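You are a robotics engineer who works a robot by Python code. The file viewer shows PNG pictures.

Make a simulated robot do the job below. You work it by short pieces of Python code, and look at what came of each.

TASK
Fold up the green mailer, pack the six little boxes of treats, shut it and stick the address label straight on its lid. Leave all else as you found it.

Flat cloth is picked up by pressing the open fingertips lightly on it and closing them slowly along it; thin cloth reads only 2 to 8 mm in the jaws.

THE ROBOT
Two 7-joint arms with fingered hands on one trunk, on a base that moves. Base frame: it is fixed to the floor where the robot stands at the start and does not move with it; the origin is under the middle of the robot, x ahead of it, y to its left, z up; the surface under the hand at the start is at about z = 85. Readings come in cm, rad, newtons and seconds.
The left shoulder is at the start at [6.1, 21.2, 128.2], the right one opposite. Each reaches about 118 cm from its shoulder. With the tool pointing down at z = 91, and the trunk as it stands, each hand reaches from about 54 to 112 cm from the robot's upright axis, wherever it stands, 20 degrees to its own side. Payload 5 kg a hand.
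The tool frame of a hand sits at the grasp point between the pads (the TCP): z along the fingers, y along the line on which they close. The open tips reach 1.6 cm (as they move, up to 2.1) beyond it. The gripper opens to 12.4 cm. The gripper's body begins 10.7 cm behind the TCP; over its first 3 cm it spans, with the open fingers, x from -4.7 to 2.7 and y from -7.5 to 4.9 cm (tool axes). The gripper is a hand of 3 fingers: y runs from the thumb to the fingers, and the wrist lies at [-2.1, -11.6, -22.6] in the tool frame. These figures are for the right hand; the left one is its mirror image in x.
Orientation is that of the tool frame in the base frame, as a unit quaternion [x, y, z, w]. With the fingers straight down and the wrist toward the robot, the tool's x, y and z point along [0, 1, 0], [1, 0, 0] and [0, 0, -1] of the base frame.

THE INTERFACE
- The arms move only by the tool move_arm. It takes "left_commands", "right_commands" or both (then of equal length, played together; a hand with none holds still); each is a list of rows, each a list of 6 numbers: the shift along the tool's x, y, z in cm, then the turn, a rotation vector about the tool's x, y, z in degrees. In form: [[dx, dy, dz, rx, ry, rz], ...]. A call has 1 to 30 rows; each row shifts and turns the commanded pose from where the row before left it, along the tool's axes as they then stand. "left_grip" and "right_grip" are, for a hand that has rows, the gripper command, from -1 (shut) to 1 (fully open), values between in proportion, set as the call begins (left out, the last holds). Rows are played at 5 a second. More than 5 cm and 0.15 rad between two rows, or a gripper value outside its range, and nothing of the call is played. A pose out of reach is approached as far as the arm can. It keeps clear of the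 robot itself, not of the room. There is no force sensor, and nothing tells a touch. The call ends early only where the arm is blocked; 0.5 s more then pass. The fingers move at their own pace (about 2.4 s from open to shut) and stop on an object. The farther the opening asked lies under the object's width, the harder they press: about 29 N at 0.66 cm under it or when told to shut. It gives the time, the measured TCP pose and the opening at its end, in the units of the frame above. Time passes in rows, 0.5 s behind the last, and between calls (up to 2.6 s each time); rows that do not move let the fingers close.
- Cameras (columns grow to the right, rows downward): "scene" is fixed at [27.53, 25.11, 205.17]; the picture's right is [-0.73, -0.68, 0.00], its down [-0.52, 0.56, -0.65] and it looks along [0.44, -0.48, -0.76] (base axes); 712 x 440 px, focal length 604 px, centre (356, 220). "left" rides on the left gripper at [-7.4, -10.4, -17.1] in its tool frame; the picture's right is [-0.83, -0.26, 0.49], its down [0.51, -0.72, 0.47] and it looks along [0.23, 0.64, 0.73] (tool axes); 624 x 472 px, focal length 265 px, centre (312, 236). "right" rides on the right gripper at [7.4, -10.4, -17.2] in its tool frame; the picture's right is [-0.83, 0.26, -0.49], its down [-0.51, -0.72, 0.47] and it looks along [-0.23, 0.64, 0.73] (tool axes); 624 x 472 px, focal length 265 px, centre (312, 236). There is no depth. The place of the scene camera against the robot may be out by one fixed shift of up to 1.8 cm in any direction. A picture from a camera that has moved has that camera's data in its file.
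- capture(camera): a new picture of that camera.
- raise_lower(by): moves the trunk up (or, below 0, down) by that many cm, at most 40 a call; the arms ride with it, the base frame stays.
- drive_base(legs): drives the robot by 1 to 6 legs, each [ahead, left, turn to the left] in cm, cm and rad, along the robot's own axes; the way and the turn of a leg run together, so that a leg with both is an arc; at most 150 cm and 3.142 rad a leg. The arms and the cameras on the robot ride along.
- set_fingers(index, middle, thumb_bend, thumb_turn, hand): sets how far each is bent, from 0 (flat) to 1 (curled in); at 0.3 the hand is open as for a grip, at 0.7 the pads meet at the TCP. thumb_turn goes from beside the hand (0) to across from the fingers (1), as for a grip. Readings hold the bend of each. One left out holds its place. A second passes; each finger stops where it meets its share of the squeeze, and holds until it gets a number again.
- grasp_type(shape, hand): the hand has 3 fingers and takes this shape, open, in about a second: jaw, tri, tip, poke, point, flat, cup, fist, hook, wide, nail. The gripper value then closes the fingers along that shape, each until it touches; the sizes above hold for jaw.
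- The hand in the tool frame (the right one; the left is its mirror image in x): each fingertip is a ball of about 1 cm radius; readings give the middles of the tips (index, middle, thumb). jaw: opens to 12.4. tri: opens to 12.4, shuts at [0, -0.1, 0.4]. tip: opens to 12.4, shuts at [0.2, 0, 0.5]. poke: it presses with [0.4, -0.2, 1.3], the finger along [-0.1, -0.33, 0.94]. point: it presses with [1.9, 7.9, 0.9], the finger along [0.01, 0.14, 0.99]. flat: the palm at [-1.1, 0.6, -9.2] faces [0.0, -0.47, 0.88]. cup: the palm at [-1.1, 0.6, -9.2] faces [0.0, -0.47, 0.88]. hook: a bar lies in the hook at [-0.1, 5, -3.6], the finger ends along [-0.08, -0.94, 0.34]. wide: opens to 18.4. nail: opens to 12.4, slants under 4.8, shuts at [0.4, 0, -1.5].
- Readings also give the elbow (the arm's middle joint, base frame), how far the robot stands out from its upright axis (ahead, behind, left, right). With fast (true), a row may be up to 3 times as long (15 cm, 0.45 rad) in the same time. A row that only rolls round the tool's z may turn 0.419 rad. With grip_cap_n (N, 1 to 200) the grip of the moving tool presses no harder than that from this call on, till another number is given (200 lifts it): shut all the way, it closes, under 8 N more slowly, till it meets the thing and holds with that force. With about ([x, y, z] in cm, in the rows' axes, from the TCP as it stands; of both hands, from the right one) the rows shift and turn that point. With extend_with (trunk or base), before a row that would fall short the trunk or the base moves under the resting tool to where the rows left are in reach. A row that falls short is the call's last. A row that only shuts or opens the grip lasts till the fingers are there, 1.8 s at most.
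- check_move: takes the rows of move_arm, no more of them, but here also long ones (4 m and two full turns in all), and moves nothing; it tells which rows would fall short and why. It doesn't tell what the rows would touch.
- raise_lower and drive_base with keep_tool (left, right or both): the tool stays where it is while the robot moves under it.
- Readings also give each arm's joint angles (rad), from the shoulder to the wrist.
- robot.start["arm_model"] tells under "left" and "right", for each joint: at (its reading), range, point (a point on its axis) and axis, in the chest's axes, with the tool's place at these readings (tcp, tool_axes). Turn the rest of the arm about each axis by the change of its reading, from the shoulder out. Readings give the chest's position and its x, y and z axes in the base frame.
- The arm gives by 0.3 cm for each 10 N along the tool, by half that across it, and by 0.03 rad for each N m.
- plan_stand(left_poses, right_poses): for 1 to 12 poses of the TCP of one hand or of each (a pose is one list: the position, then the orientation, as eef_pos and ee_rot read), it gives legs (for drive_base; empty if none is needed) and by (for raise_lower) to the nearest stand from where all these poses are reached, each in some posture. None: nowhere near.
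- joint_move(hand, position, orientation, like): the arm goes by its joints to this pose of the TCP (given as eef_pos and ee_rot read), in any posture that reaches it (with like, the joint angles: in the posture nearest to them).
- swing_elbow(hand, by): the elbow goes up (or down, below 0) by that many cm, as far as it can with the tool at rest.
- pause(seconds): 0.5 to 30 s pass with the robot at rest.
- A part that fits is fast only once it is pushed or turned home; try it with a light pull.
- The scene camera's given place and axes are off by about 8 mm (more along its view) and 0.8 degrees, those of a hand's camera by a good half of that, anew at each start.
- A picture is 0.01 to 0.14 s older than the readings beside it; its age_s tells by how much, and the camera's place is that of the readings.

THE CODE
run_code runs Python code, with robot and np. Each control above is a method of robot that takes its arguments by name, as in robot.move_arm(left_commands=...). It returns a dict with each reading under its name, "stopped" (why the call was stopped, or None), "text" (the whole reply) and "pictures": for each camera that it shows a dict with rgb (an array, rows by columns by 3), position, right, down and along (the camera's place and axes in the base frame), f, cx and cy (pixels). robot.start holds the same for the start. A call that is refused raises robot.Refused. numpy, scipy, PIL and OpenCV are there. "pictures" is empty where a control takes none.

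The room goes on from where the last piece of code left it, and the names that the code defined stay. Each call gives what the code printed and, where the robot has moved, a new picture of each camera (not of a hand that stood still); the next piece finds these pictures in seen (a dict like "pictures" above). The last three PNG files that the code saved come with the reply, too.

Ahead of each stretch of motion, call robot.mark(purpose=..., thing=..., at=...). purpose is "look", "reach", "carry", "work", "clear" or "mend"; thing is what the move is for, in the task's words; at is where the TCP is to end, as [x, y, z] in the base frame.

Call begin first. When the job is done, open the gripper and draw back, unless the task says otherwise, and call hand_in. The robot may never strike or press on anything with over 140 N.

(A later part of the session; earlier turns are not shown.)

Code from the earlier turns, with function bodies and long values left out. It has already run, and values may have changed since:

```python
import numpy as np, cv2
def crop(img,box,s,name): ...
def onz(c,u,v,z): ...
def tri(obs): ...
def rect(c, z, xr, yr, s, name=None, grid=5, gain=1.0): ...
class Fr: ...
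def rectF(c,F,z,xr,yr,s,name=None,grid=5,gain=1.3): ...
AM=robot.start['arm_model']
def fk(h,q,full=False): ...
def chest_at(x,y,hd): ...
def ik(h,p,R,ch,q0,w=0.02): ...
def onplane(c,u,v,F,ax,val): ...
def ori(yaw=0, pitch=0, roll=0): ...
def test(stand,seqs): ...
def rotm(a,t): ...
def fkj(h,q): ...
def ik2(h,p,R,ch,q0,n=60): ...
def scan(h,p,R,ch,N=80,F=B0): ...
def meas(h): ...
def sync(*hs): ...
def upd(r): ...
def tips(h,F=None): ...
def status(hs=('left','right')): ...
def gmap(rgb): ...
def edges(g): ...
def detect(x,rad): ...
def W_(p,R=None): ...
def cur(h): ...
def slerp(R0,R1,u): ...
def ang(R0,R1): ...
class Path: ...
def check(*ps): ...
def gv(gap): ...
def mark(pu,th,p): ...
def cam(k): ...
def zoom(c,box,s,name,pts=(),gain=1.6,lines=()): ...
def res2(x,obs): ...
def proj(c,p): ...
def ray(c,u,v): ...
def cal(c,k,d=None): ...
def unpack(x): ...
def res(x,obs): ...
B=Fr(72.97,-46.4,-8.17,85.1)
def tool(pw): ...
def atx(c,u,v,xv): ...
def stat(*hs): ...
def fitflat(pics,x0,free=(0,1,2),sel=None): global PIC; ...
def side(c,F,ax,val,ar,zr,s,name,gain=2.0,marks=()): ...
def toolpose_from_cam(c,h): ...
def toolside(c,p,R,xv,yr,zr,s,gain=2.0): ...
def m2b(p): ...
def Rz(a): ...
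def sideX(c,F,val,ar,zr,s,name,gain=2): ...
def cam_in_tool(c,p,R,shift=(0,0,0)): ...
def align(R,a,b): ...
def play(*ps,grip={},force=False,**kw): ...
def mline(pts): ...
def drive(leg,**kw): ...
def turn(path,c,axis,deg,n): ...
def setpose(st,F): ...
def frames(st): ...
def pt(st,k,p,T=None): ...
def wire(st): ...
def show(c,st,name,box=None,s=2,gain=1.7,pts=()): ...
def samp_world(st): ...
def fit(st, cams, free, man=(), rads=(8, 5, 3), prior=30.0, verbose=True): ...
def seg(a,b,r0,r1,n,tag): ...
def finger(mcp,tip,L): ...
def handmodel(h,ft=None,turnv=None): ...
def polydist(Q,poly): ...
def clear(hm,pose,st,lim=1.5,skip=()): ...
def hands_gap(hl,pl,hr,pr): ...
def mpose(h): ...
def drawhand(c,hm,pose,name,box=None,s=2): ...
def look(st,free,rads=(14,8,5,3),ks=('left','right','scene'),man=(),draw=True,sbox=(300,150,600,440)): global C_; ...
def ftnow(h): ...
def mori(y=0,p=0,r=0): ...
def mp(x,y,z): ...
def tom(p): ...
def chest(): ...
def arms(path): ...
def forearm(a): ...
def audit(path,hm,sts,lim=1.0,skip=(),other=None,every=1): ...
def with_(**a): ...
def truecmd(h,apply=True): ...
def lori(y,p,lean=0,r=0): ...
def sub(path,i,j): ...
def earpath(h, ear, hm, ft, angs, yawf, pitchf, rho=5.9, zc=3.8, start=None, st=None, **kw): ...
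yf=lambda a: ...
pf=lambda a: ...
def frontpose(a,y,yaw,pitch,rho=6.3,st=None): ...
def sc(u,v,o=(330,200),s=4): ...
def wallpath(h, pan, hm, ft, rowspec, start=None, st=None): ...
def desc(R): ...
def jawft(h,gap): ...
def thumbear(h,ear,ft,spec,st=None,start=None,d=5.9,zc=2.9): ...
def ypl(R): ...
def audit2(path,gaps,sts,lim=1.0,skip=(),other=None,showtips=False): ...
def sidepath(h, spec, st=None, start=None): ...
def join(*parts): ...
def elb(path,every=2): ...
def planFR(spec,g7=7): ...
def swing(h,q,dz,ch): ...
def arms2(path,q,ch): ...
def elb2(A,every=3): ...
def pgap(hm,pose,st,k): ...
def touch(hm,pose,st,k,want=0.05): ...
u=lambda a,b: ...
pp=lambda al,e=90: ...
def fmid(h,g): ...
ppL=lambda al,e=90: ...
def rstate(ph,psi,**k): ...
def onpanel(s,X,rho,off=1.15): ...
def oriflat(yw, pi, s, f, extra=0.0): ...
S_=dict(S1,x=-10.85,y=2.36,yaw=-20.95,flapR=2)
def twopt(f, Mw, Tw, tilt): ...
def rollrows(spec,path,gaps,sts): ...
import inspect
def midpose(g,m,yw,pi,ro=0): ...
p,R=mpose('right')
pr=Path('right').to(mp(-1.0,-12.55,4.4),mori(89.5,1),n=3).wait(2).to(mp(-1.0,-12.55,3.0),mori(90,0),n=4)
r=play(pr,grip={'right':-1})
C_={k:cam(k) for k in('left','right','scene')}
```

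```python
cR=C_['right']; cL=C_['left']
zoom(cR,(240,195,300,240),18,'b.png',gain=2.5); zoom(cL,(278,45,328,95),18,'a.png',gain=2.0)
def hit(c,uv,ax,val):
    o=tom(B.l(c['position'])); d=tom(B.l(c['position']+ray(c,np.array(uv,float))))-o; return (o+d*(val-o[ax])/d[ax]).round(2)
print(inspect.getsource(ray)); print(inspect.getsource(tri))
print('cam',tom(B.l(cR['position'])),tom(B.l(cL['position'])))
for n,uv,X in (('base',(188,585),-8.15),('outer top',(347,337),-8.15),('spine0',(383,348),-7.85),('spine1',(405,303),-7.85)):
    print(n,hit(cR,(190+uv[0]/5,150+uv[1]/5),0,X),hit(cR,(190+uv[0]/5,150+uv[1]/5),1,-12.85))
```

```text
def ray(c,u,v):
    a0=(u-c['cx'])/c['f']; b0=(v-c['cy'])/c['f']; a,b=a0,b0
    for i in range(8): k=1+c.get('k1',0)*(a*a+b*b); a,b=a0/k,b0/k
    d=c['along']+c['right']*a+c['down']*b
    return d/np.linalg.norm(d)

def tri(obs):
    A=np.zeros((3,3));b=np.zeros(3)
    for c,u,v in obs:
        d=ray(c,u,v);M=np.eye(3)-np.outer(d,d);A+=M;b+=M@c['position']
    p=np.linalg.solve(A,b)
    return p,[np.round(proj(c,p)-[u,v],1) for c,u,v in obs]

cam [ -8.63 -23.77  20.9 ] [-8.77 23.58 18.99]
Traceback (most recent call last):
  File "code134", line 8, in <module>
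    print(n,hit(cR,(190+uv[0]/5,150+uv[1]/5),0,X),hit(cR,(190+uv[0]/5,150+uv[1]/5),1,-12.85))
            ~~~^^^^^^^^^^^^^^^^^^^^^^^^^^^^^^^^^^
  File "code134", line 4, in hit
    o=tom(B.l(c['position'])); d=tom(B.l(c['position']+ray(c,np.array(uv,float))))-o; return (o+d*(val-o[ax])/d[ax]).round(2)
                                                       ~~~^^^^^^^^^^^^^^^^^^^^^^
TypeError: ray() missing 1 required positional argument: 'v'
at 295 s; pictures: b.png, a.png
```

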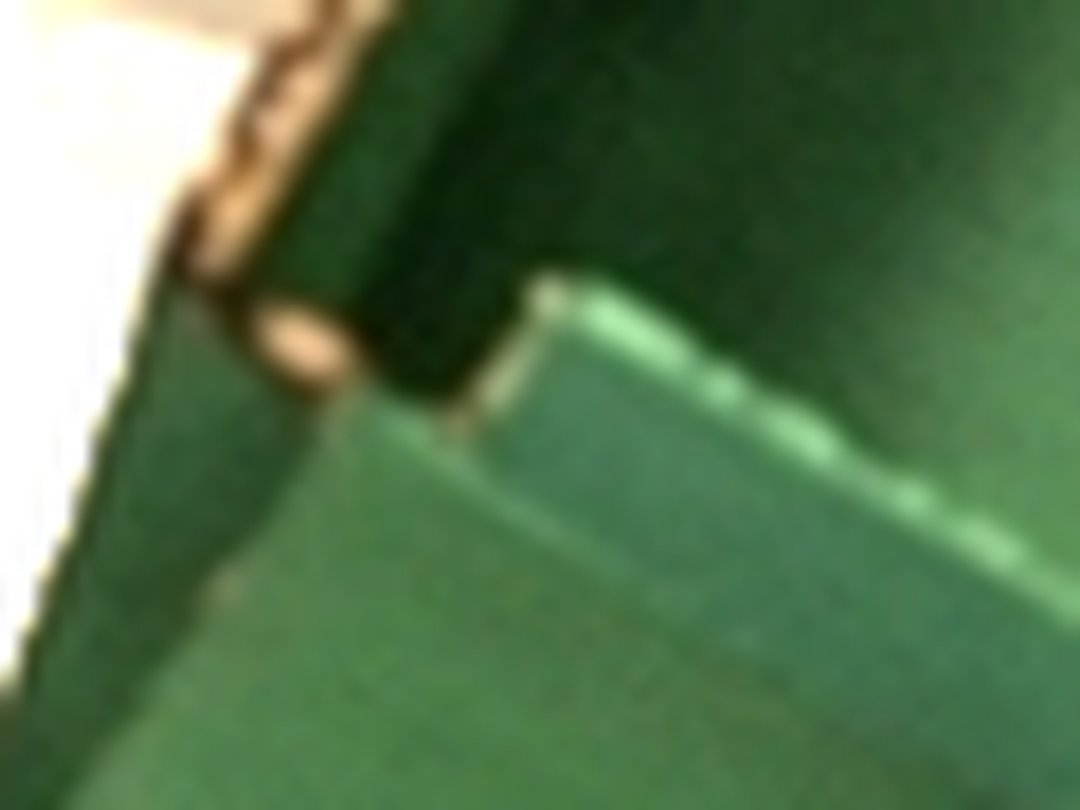

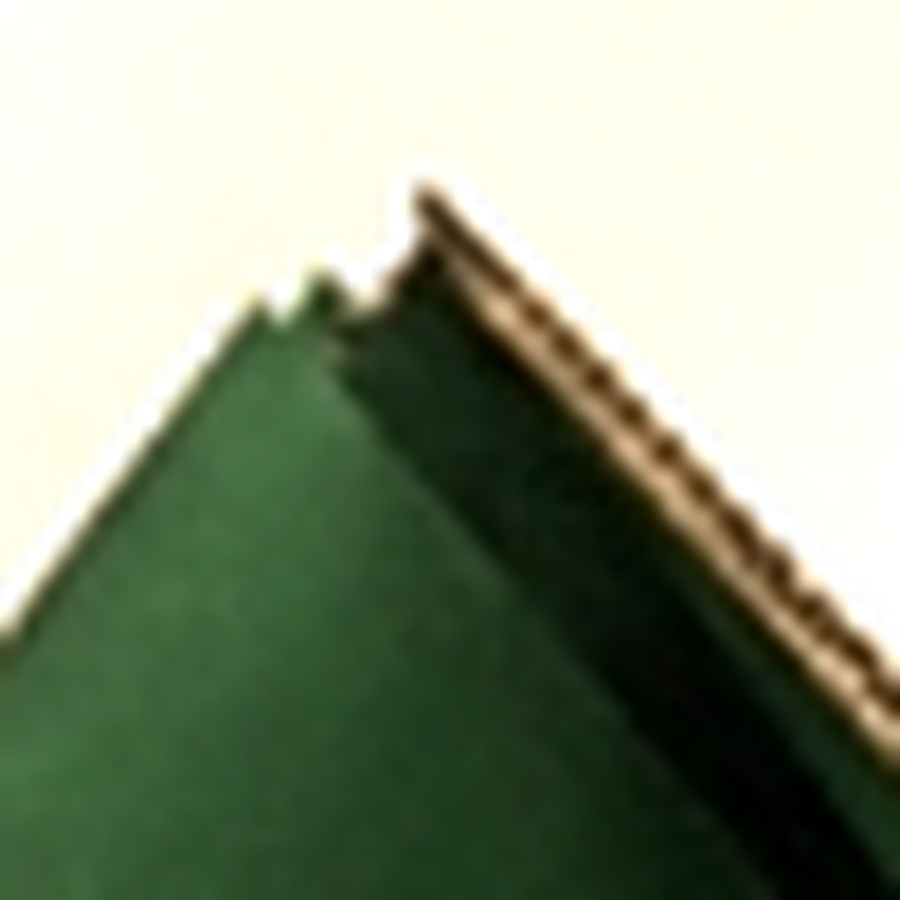

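```python
def hit(c,uv,ax,val):
    o=tom(B.l(c['position'])); d=tom(B.l(c['position']+ray(c,*uv)))-o; return (o+d*(val-o[ax])/d[ax]).round(2)
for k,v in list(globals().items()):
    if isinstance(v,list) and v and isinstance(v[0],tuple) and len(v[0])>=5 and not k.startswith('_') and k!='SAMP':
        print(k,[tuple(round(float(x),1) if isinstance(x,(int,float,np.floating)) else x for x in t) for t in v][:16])
print(AM['right']['range'],AM['left']['range'])
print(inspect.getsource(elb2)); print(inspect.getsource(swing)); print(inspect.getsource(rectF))
```

```text
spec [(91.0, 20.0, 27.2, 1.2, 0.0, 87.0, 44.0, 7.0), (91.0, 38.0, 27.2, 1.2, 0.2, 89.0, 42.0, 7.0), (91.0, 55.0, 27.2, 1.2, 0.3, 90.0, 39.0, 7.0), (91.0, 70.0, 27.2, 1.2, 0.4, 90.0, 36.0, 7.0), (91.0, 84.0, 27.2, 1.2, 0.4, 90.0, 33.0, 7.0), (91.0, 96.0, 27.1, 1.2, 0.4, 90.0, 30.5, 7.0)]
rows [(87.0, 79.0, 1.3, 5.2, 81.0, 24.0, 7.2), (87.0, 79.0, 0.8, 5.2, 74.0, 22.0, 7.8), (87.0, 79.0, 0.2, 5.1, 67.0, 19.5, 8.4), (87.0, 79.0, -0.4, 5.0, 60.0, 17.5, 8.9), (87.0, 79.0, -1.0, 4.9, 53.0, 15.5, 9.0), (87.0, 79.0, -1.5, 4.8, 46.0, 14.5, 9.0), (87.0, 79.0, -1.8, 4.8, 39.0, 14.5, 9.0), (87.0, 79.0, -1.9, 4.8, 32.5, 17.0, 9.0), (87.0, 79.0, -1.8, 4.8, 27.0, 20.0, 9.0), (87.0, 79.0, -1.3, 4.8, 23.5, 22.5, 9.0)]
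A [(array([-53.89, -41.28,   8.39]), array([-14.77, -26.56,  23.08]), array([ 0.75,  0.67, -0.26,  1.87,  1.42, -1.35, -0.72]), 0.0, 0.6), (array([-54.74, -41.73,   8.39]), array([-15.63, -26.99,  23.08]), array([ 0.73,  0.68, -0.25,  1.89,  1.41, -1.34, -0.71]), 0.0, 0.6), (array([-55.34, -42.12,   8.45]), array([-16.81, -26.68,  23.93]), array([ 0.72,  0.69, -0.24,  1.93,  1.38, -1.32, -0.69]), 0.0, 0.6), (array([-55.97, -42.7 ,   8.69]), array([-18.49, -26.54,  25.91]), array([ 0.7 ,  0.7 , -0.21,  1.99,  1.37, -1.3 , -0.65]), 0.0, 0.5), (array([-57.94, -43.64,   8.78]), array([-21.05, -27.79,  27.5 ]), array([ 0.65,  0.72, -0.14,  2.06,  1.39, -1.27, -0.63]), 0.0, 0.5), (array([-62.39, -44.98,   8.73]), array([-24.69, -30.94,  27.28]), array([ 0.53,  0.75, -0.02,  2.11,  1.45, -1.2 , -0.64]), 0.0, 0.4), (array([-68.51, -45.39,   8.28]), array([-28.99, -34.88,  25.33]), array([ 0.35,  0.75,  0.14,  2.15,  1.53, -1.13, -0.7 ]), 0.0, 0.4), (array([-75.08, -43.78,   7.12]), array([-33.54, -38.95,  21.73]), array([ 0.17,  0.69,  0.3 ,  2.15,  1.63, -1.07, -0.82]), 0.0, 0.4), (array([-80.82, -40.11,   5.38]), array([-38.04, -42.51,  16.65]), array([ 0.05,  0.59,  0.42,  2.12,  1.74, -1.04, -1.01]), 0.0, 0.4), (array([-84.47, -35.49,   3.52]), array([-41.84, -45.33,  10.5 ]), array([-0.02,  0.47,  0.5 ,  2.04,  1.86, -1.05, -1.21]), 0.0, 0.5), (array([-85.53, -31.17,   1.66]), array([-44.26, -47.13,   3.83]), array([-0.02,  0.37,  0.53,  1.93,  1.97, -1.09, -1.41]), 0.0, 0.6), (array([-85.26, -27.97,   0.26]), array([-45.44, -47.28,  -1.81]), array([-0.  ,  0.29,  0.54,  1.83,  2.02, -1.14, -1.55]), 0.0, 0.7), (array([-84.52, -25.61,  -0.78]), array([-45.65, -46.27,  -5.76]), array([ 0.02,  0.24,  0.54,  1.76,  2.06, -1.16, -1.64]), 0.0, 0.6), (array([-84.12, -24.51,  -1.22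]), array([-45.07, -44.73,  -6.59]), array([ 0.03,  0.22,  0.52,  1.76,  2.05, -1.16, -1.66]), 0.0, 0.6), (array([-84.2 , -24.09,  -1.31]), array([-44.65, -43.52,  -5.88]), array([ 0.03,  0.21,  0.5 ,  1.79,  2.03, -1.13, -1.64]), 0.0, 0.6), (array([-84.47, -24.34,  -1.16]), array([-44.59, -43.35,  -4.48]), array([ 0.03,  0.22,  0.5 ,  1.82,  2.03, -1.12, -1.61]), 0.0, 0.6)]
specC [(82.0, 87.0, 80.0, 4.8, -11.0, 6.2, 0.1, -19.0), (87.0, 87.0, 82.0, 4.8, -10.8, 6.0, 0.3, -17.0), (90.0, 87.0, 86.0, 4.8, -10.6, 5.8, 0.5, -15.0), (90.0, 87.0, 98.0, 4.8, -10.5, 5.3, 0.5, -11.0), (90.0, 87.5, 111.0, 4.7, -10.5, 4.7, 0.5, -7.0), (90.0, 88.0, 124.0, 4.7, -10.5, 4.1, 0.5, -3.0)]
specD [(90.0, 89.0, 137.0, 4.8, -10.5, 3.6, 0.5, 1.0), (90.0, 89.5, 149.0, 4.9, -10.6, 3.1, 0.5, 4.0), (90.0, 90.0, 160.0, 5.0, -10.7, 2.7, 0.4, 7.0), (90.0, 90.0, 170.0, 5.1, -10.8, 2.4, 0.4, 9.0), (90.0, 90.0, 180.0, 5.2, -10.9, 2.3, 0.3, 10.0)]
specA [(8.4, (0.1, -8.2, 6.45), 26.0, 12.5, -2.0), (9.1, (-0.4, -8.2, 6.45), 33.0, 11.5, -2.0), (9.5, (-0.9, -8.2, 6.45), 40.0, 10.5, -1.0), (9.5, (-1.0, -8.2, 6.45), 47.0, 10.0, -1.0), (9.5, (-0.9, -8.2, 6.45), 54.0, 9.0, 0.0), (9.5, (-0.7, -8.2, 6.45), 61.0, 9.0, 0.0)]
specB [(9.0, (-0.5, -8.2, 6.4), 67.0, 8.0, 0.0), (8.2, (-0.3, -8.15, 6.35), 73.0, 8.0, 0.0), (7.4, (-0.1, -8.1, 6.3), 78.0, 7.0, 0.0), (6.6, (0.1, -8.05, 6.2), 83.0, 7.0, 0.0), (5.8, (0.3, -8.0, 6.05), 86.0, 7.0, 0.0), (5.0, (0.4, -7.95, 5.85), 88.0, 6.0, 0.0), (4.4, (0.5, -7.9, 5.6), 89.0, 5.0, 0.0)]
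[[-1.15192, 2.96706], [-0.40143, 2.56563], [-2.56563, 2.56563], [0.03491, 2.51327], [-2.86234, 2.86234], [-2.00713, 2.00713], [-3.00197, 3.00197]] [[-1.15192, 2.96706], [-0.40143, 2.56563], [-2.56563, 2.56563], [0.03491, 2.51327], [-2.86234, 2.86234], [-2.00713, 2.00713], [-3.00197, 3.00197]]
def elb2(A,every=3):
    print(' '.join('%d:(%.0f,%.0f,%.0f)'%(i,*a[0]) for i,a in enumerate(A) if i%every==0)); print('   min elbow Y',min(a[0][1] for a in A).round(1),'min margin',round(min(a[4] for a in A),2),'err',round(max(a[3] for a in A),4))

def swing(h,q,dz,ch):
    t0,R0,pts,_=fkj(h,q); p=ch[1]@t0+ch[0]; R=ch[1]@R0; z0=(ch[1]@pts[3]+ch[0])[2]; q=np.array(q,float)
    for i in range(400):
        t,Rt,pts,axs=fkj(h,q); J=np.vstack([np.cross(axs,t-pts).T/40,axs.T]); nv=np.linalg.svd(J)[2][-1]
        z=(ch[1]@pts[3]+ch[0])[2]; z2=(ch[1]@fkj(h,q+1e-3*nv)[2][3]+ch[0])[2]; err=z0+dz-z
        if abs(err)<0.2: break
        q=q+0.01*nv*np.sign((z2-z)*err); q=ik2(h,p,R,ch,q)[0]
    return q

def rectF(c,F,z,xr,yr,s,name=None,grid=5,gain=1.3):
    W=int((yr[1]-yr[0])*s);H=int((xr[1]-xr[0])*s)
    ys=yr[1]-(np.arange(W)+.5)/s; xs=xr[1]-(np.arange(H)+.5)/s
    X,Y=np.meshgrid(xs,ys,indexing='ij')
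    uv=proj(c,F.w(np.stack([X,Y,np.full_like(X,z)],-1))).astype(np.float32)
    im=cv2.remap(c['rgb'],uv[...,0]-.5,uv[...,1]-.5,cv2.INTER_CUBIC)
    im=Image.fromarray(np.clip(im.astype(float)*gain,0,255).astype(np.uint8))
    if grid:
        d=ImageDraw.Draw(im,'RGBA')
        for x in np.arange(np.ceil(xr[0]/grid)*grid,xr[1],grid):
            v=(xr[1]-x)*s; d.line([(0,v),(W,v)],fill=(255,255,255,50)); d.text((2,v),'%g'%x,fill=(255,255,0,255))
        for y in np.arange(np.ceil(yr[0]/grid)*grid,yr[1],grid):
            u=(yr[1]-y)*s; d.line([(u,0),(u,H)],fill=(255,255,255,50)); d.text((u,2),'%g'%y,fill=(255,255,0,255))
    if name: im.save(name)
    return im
at 295 s; pictures: none, as the robot has not moved
```

```python
c0=cal(robot.start['pictures']['scene'],'scene')
rectF(c0,B,2.7,(-10,48),(12,48),20,'a.png',grid=2,gain=1.5)
rectF(C_['scene'],B,2.7,(0,30),(-50,-20),25,'b.png',grid=2,gain=1.5)
```

```text
at 295 s; pictures: a.png, b.png
```

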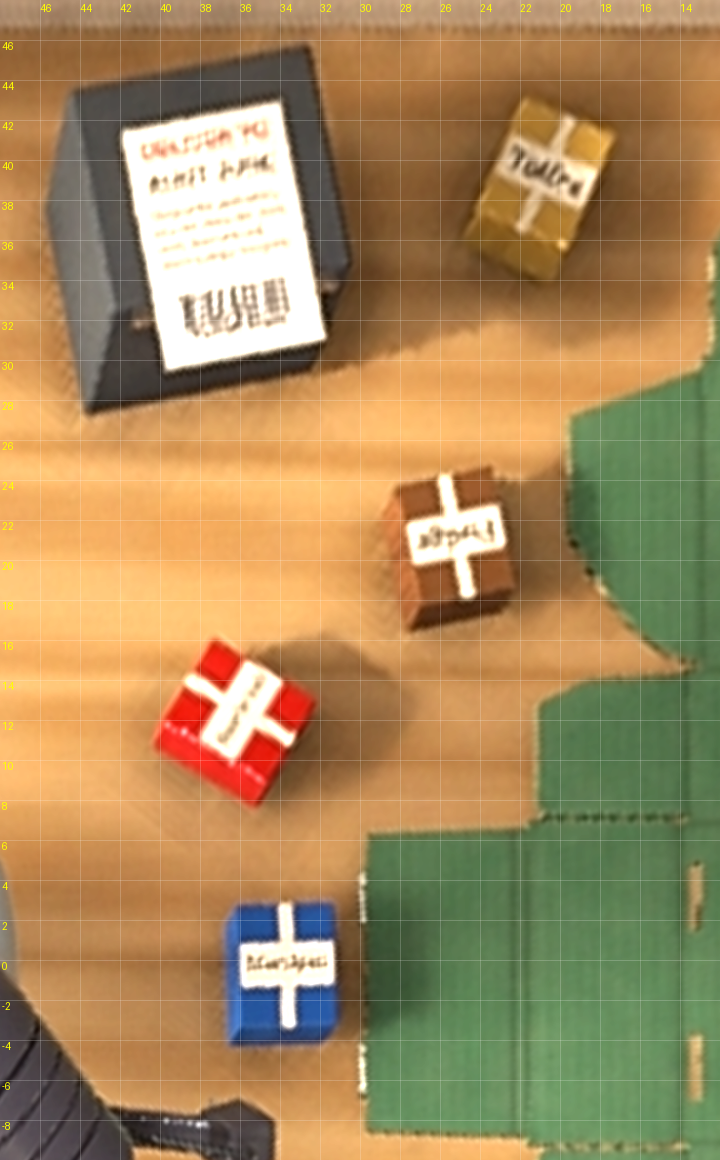

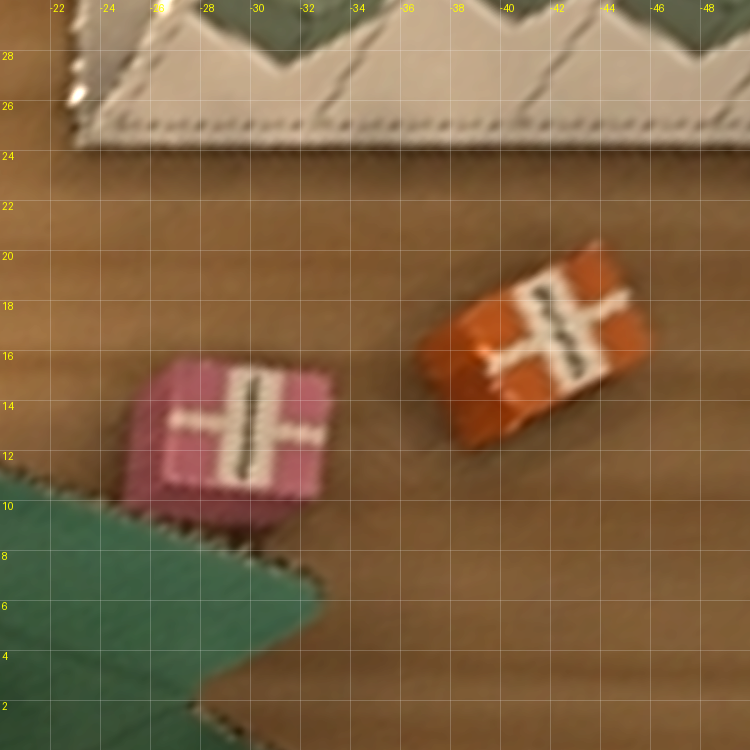

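```python
Sa=dict(S_,x=-10.6,y=2.3,yaw=-19.8,front=86,back=86,lid=10,earFL=73,earBL=73,earFR=90,earBR=90,sideR=90,spineR=90,innerR=90)
Sb=dict(Sa,x=-13.3,y=2.5,yaw=13.0)
def boxpath(h,s0,s1,via,n,start=None,ease=True):
    p0,R0=start or cur(h); o0=np.array([s0['x'],s0['y'],0]); rel=Rz(-s0['yaw'])@(p0-o0); Rr=Rz(-s0['yaw'])@R0
    C=np.array([[s0['x'],s0['y'],s0['yaw']]]+list(via)+[[s1['x'],s1['y'],s1['yaw']]],float); path=Path(h,(p0,R0)); sts=[s0]
    for i in range(1,n+1):
        u=i/n; u=(u+(3*u*u-2*u**3))/2 if ease else u; Q=C.copy()
        while len(Q)>1: Q=Q[:-1]*(1-u)+Q[1:]*u
        x,y,yw=Q[0]; path.P.append((Rz(yw)@rel+[x,y,0],Rz(yw)@Rr)); sts.append(dict(s0,x=x,y=y,yaw=yw))
    return path,sts
pm,Rm_=mpose('right'); pc,Rc=cur('right')
pr0=Path('right').to(np.r_[pm[:2],pm[2]+0.1],Rc,n=2).wait(4)
pr1,st1=boxpath('right',Sa,Sb,[(-12,-1,-14),(-14,-2,6)],12,start=pr0.P[-1])
pr,gr,sts=join((pr0,[.5]*7,[Sa]*7),(pr1,[.5]*13,st1))
for s in st1:
    E=pt(s,'innerL',np.c_[np.linspace(-7.55,7.55,30),np.full(30,29.35)]); d=np.hypot(np.maximum(0,np.abs(E[:,0]+.3)-3.2),np.maximum(0,31.2-E[:,1])); print('%.1f'%d.min(),end=' ')
print(); elb2(arms(pr))
# left hand: first contact pose under the inner panel
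Sold=dict(S_); S_.update(Sb); Rm=Rz(S_['yaw'])
f=jawft('left',12.4); hm=handmodel('left',f,1.0)
for yw,pi in ((60,58),(70,58),(80,58),(70,65)):
    q,g,ss=sidepath('left',[(0,0,27.6,1.2,-3.0,yw,pi,12.4)],Sb); pose,s_,tg=touch(hm,q.P[-1],Sb,'innerL')
    q=Path('left').to(pose[0],pose[1]); print(yw,pi,s_,tg,(f@pose[1].T+pose[0]).round(1).tolist(),pose[0]); elb2(arms(q),5); print(arms(q)[-1][1:3])
S_.update(Sold); Rm=Rz(S_['yaw'])
```

```text
0.3 0.9 1.6 2.3 2.9 3.1 2.9 3.1 4.6 6.2 7.6 8.5 9.0 
0:(-56,-40,15) 3:(-56,-40,15) 6:(-56,-40,15) 9:(-55,-41,16) 12:(-53,-41,17) 15:(-50,-39,18) 18:(-47,-37,18)
   min elbow Y -41.4 min margin 0.37 err 0.001
60 58 1.3500000000000107 index2 [[-23.4, 27.9, -2.5], [-21.5, 29.5, -2.5], [-28.0, 34.1, -14.5]] [-25.49  31.53  -8.31]
0:(-36,54,31) 5:(-55,66,24) 10:(-76,62,15)
   min elbow Y 53.8 min margin 0.01 err 0.0002
(array([-41.16,  51.45,  -6.17]), array([-0.03,  0.71, -0.28,  1.63,  2.85, -0.72, -2.33]))
70 58 1.0500000000000127 index2 [[-23.5, 28.1, -2.2], [-21.3, 29.3, -2.2], [-27.0, 35.0, -14.2]] [-24.96  32.02  -8.01]
0:(-36,54,31) 5:(-55,65,23) 10:(-75,63,16)
   min elbow Y 53.8 min margin 0.0 err 0.0009
(array([-36.92,  54.36,  -5.87]), array([ 0.11,  0.8 , -0.42,  1.54,  2.86, -0.86, -2.27]))
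80 58 1.0800000000000125 middle2 [[-23.6, 28.3, -2.2], [-21.3, 29.1, -2.2], [-25.8, 35.7, -14.2]] [-24.35  32.41  -8.04]
0:(-36,54,31) 5:(-55,65,23)
   min elbow Y 53.8 min margin 0.0 err 0.0009
(array([-32.25,  56.49,  -5.9 ]), array([ 0.28,  0.86, -0.59,  1.42,  2.86, -1.03, -2.23]))
70 65 0.8400000000000141 index2 [[-23.5, 28.1, -2.0], [-21.3, 29.3, -1.9], [-26.1, 33.7, -14.9]] [-24.55  31.4   -8.27]
0:(-36,54,31) 5:(-54,64,23) 10:(-71,63,15)
   min elbow Y 53.8 min margin 0.0 err 0.0009
(array([-36.56,  53.8 ,  -9.23]), array([ 0.12,  0.71, -0.38,  1.45,  2.86, -1.  , -2.3 ]))
at 295 s; pictures: none, as the robot has not moved
```

```python
Sold=dict(S_); S_.update(Sb); Rm=Rz(S_['yaw'])
q,g,ss=sidepath('left',[(0,0,27.4,1.2,-3.0,62,56,12.4)],Sb); pose,s_,tg=touch(hm,q.P[-1],Sb,'innerL')
pre=(pose[0]+Rm@np.array([-1,3.5,0]),pose[1])
S_.update(Sold); Rm=Rz(S_['yaw'])
p,R=cur('left')
pl0=Path('left').wait(2).to(p-R[:,2]*8.5,R,n=4)
pl1=Path('left',pl0.P[-1]).to(pre[0],pre[1],via=[pl0.P[-1][0]+[-8,2,6],pre[0]+[-8,0,20]],n=14)
pl,gl,_=join((pl0,[0,1,2,3,3.5,3.5,3.5],[Sa]*7),(pl1,list(np.minimum(12.4,3.5+.8*np.arange(15))),[Sa]*15))
pr=Path('right').to(np.r_[pm[:2],pm[2]+0.1],Rc,n=2).wait(5); pr.P+=pr1.P[1:]; sts=[dict(Sa,earBL=90)]*3+[Sa]*5+st1[1:]
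audit2(pl,gl,sts,lim=1.5,other=(handmodel('right'),pr)); _=check(pl,pr)
```

```text
0  el [-36.  54.  31.] m0.95  tab indexT 1.6   earBL/thumbT -0.3 earBL/indexT 0.1 earBL/middleT 0.1 earBL/index3 0.7 earBL/thumb3 0.8 earBL/middle3 0.9 earBL/index2 1.3 base/indexT 1.4 
1  el [-36.  54.  31.] m0.95  tab indexT 1.6   earBL/thumbT 0.2 earBL/indexT 0.6 earBL/middleT 0.6 earBL/thumb3 1.1 earBL/index3 1.2 base/indexT 1.4 earBL/middle3 1.4 
2  el [-36.  54.  31.] m0.95  tab indexT 1.6   earBL/thumbT 0.7 earBL/indexT 1.1 earBL/middleT 1.1 base/indexT 1.4 earBL/thumb3 1.5 
3  el [-36.  55.  32.] m0.94     earBL/thumbT -0.7 earBL/thumb3 -0.2 earBL/thumb2 0.7 
4  el [-37.  55.  33.] m0.93     earBL/thumbT -0.5 earBL/thumb3 0.8 
5  el [-37.  56.  34.] m0.91     earBL/thumbT 1.2 
6  el [-37.  57.  35.] m0.90      
7  el [-40.  60.  35.] m0.86      
8  el [-43.  63.  34.] m0.75      
9  el [-47.  66.  34.] m0.66      
10  el [-51.  69.  34.] m0.58      
11  el [-55.  71.  35.] m0.52      
12  el [-59.  73.  35.] m0.48      
13  el [-63.  74.  36.] m0.46      
14  el [-66.  75.  35.] m0.30      
15  el [-69.  75.  35.] m0.07      
16  el [-73.  74.  31.] m0.00      
17  el [-76.  72.  27.] m0.00      
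18  el [-78.  69.  23.] m0.00      
19  el [-80.  66.  19.] m0.00     innerL/indexT -0.0 innerL/index3 0.8 innerL/middleT 0.9 
20  el [-80.  63.  16.] m0.00      
20 rows; every row is in reach
left fingertips at the last pose, as now bent (base frame): [[50.7, -9.2, 76.6], [52.6, -7.9, 76.8], [50.9, -7.7, 75.3]]
right fingertips at the last pose, as now bent (base frame): [[59.4, -53.6, 88.6], [61.8, -53.2, 88.7], [60.4, -55.9, 88.8]]
at 295 s; pictures: scene
```

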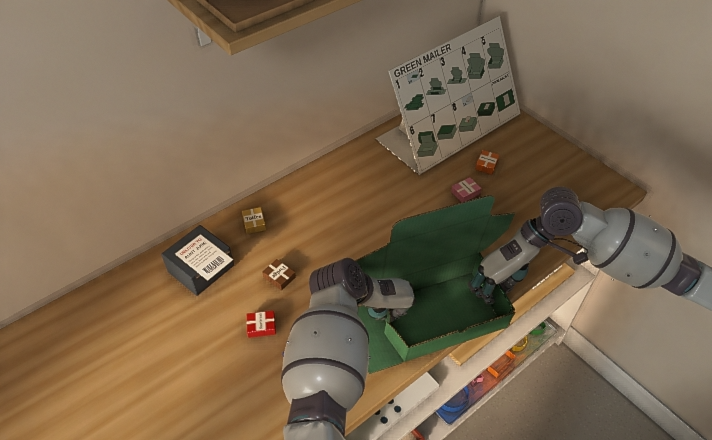

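```python
pl0=Path('left').wait(2).to(p-R[:,2]*8.5+Rm@np.array([0,1.0,0]),R,n=4)
pl1=Path('left',pl0.P[-1]).to(pre[0],pre[1],via=[pl0.P[-1][0]+[-8,2,6],pre[0]+[-11,8,15]],n=14)
pl,gl,_=join((pl0,[0,1,2,3,4,4,4],[Sa]*7),(pl1,list(np.minimum(12.4,4+.7*np.arange(15))),[Sa]*15))
audit2(sub(pl,12,20),gl[12:],sts[12:],lim=2.5)
mark('clear','back left ear of the green mailer',pl0.P[-1][0])
play(pl0,sub(pr,0,6),grip={'left':gv(4)}); stat()
S1=look(Sa,['x','y','yaw','front','back','lid','earFL','earBL'],rads=(10,8,5,3))
```

```text
0  el [-60.  73.  35.] m0.52      
1  el [-63.  74.  36.] m0.47      
2  el [-67.  75.  36.] m0.23      
3  el [-69.  75.  36.] m0.00      
4  el [-74.  74.  32.] m0.00      
5  el [-78.  72.  28.] m0.00      
6  el [-80.  70.  24.] m0.00      
7  el [-80.  66.  20.] m0.00     innerL/indexT 1.4 innerL/index3 2.1 innerL/middleT 2.3 
8  el [-80.  63.  16.] m0.00     innerL/index3 2.0 innerL/indexT 2.1 innerL/index2 2.2 
left tcp [-5.37 14.96 11.36] dev [ 0.12  0.06 -0.12] rot dev [-0.22 -0.26 -0.08] gap 4.01 [0.57, 0.57, 0.56, 1.0]
   tips [[-7.06, 12.4, 10.74], [-4.81, 11.6, 11.34], [-4.23, 17.82, 10.9]] elbow [-37.  57.  35.] q [ 1.39  0.68 -1.28  1.54  1.81 -1.11 -1.32]
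right tcp [-15.47  -9.44   3.79] dev [ 0.18 -0.11 -0.04] rot dev [-0.03 -0.34 -0.01] gap 1.36 [0.7, 0.69, 0.66, 1.0]
   tips [[-15.99, -8.05, 3.37], [-13.58, -8.61, 3.48], [-16.03, -10.38, 3.64]] elbow [-56. -40.  15.] q [ 0.63  0.66 -0.42  1.85  1.18 -1.38 -0.67]
319 pts, med res 0.52; x -10.63(0.0), y 1.99(0.0), yaw -17.30(0.1), front 85.77(0.5), back 82.09(0.4), lid 15.87(0.5), earFL 73.90(2.4), earBL 95.95(4.1)
at 298 s; pictures: scene, right, left, a.png, b.png, c.png
```

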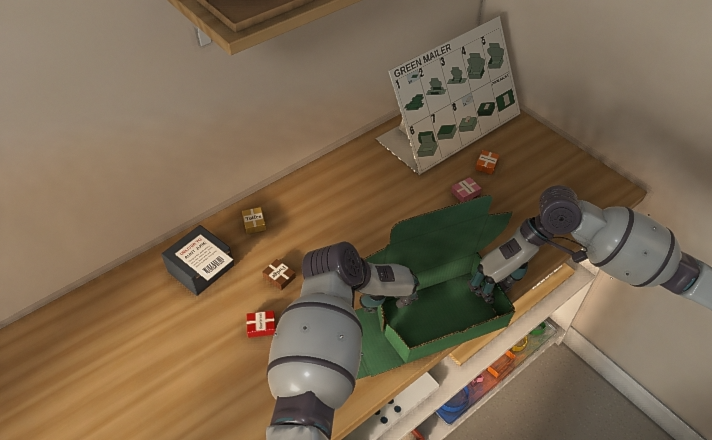

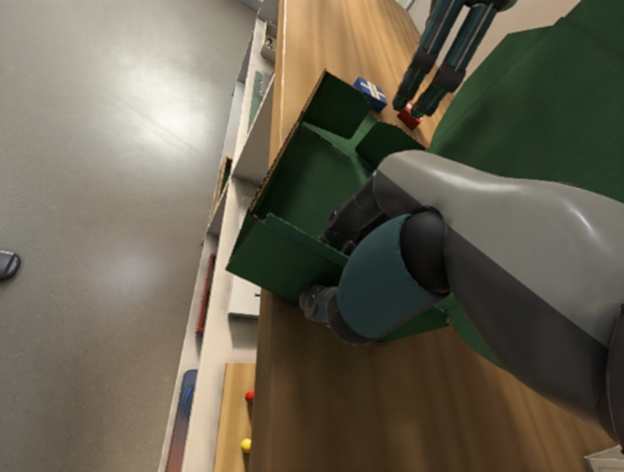

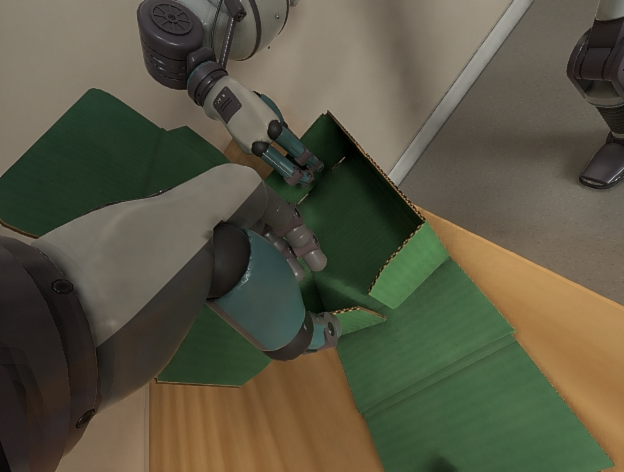

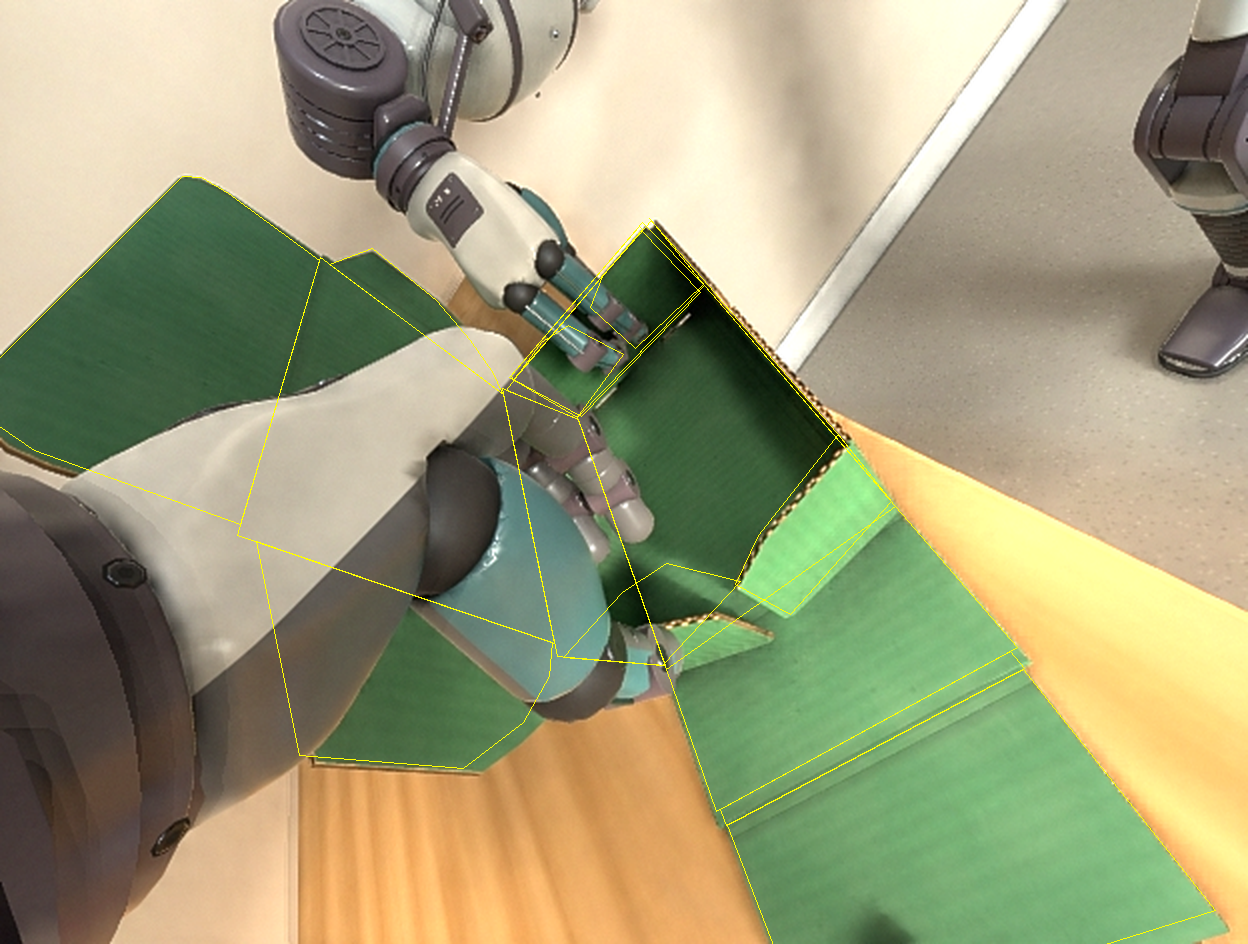

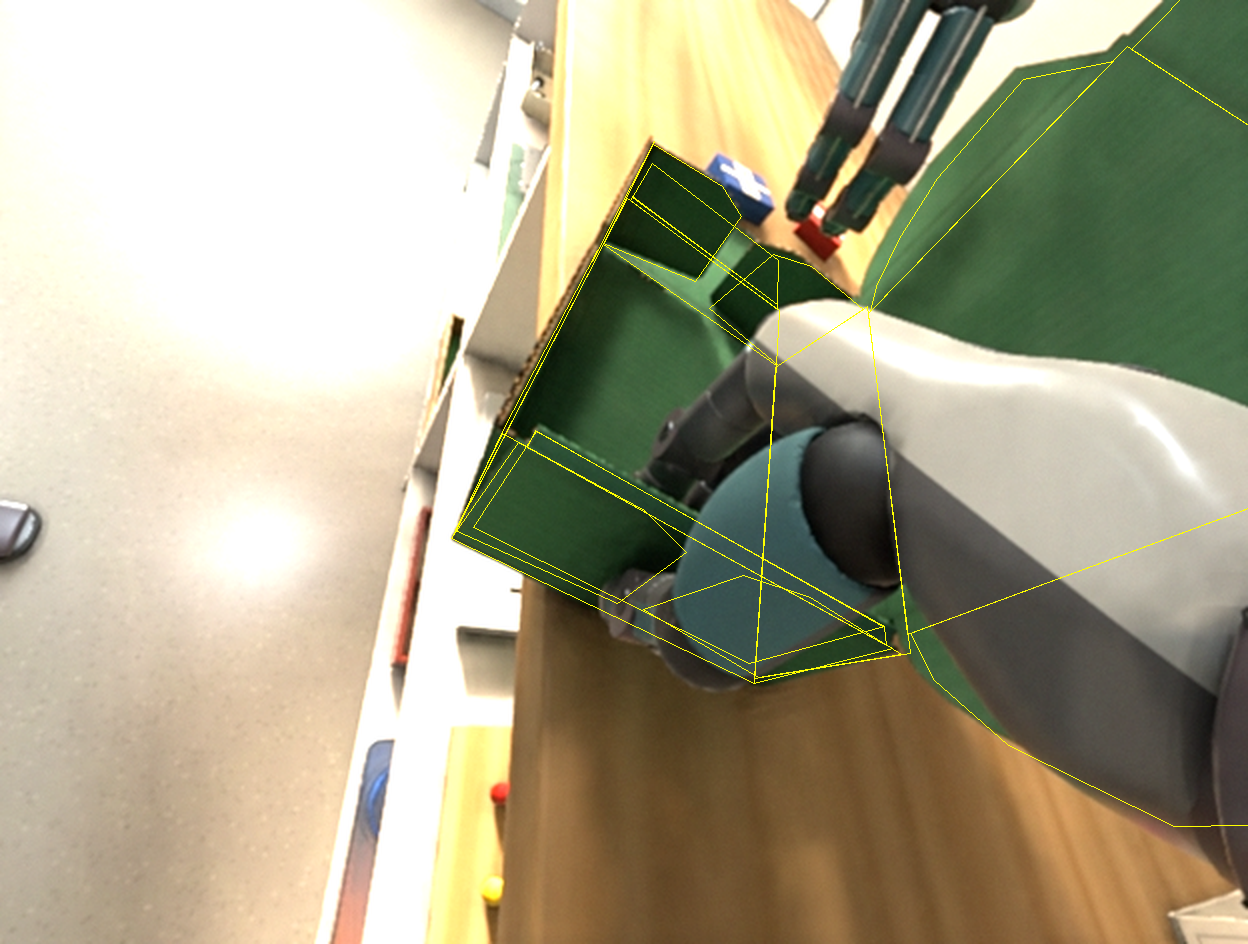

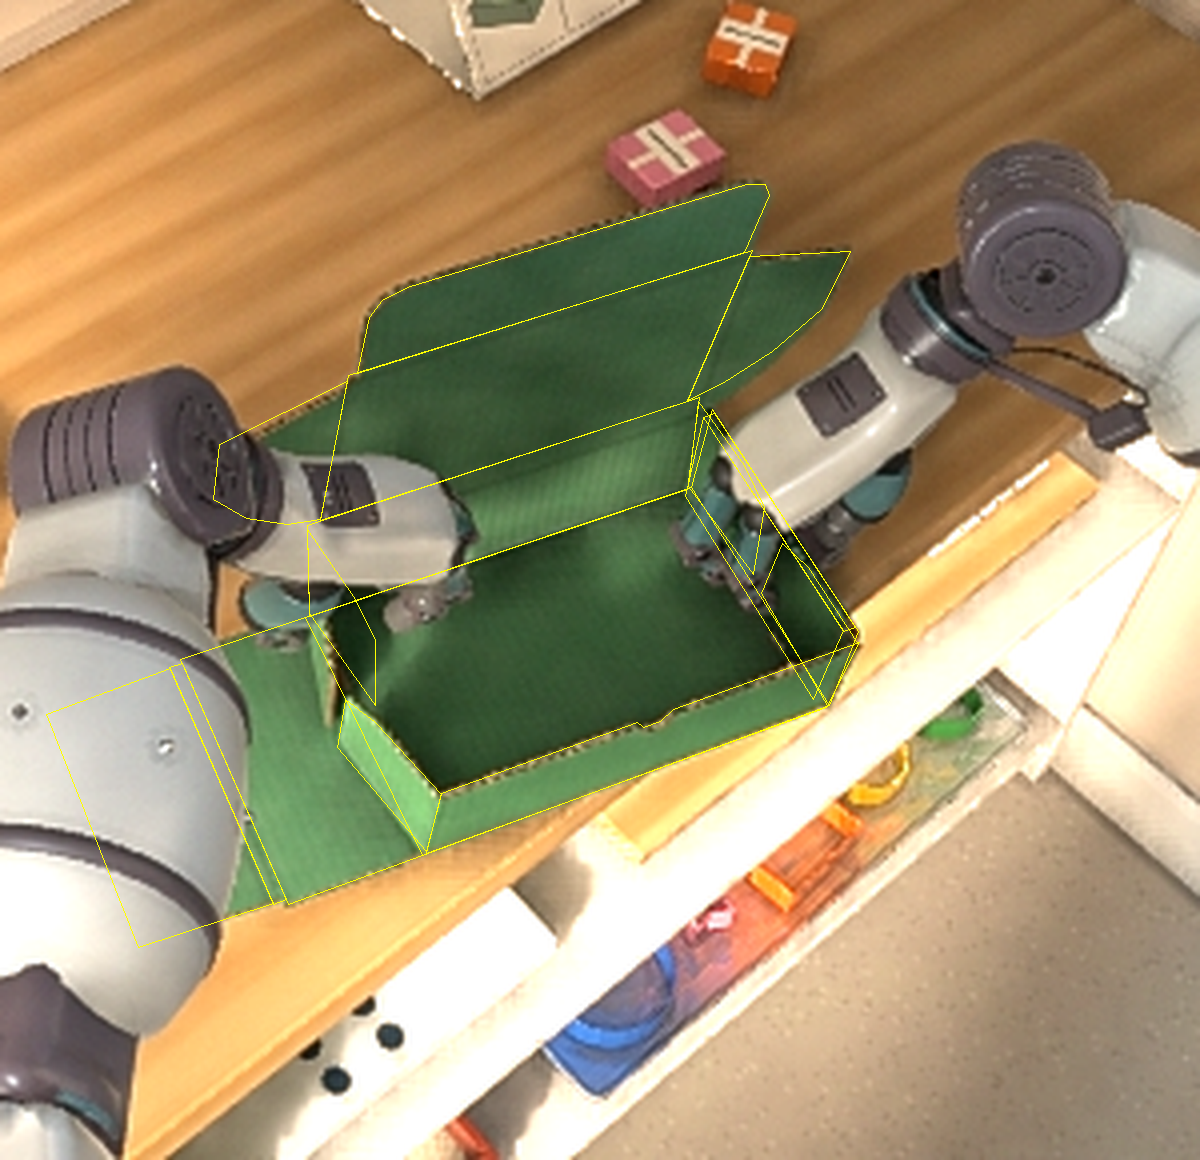

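```python
Sa=dict(Sa,x=-10.63,y=2.0,yaw=-17.3,back=84,lid=14,earBL=70); Sb=dict(Sa,x=-13.3,y=2.5,yaw=13.0)
pr1,st1=boxpath('right',Sa,Sb,[(-12,-1.3,-12),(-14,-2.2,6)],12)
for s in st1:
    E=pt(s,'innerL',np.c_[np.linspace(-7.55,7.55,30),np.full(30,29.35)]); d=np.hypot(np.maximum(0,np.abs(E[:,0]+.3)-3.2),np.maximum(0,31.2-E[:,1])); print('%.1f'%d.min(),end=' ')
print()
mark('carry','green mailer (turn it so that its left side overhangs the table edge)',pr1.P[-1][0])
play(pl1,pr1,grip={'left':1}); stat()
S1=look(Sb,['x','y','yaw','front','back','lid','sideL'],rads=(14,8,5,3),sbox=(290,150,590,440))
```

```text
0.7 1.2 1.9 2.6 3.0 3.2 3.0 3.5 4.9 6.4 7.6 8.5 9.0 
left tcp [-27.04  34.82  -8.53] dev [ 0.2   0.04 -0.13] rot dev [ 0.06 -0.04 -0.03] gap 11.65 [0.31, 0.3, 0.33, 0.97]
   tips [[-24.93, 31.03, -2.84], [-22.98, 32.48, -2.94], [-29.62, 37.76, -14.66]] elbow [-82.  58.  13.] q [-0.09  0.65 -0.12  1.62  2.62 -0.82 -2.13]
right tcp [-11.91  -9.89   3.9 ] dev [ 0.01 -0.07  0.07] rot dev [ 0.11  0.02 -0.11] gap 1.24 [0.69, 0.7, 0.67, 1.0]
   tips [[-13.06, -8.79, 3.52], [-10.67, -8.36, 3.66], [-11.91, -10.98, 3.75]] elbow [-48. -38.  18.] q [ 0.84  0.59 -0.54  1.57  1.41 -1.61 -1.21]
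306 pts, med res 0.60; x -12.61(0.0), y 2.41(0.0), yaw 9.30(0.1), front 85.52(0.3), back 86.92(0.6), lid 8.65(0.7), sideL 0.59(0.4)
at 304 s; pictures: scene, right, left, a.png, b.png, c.png
```

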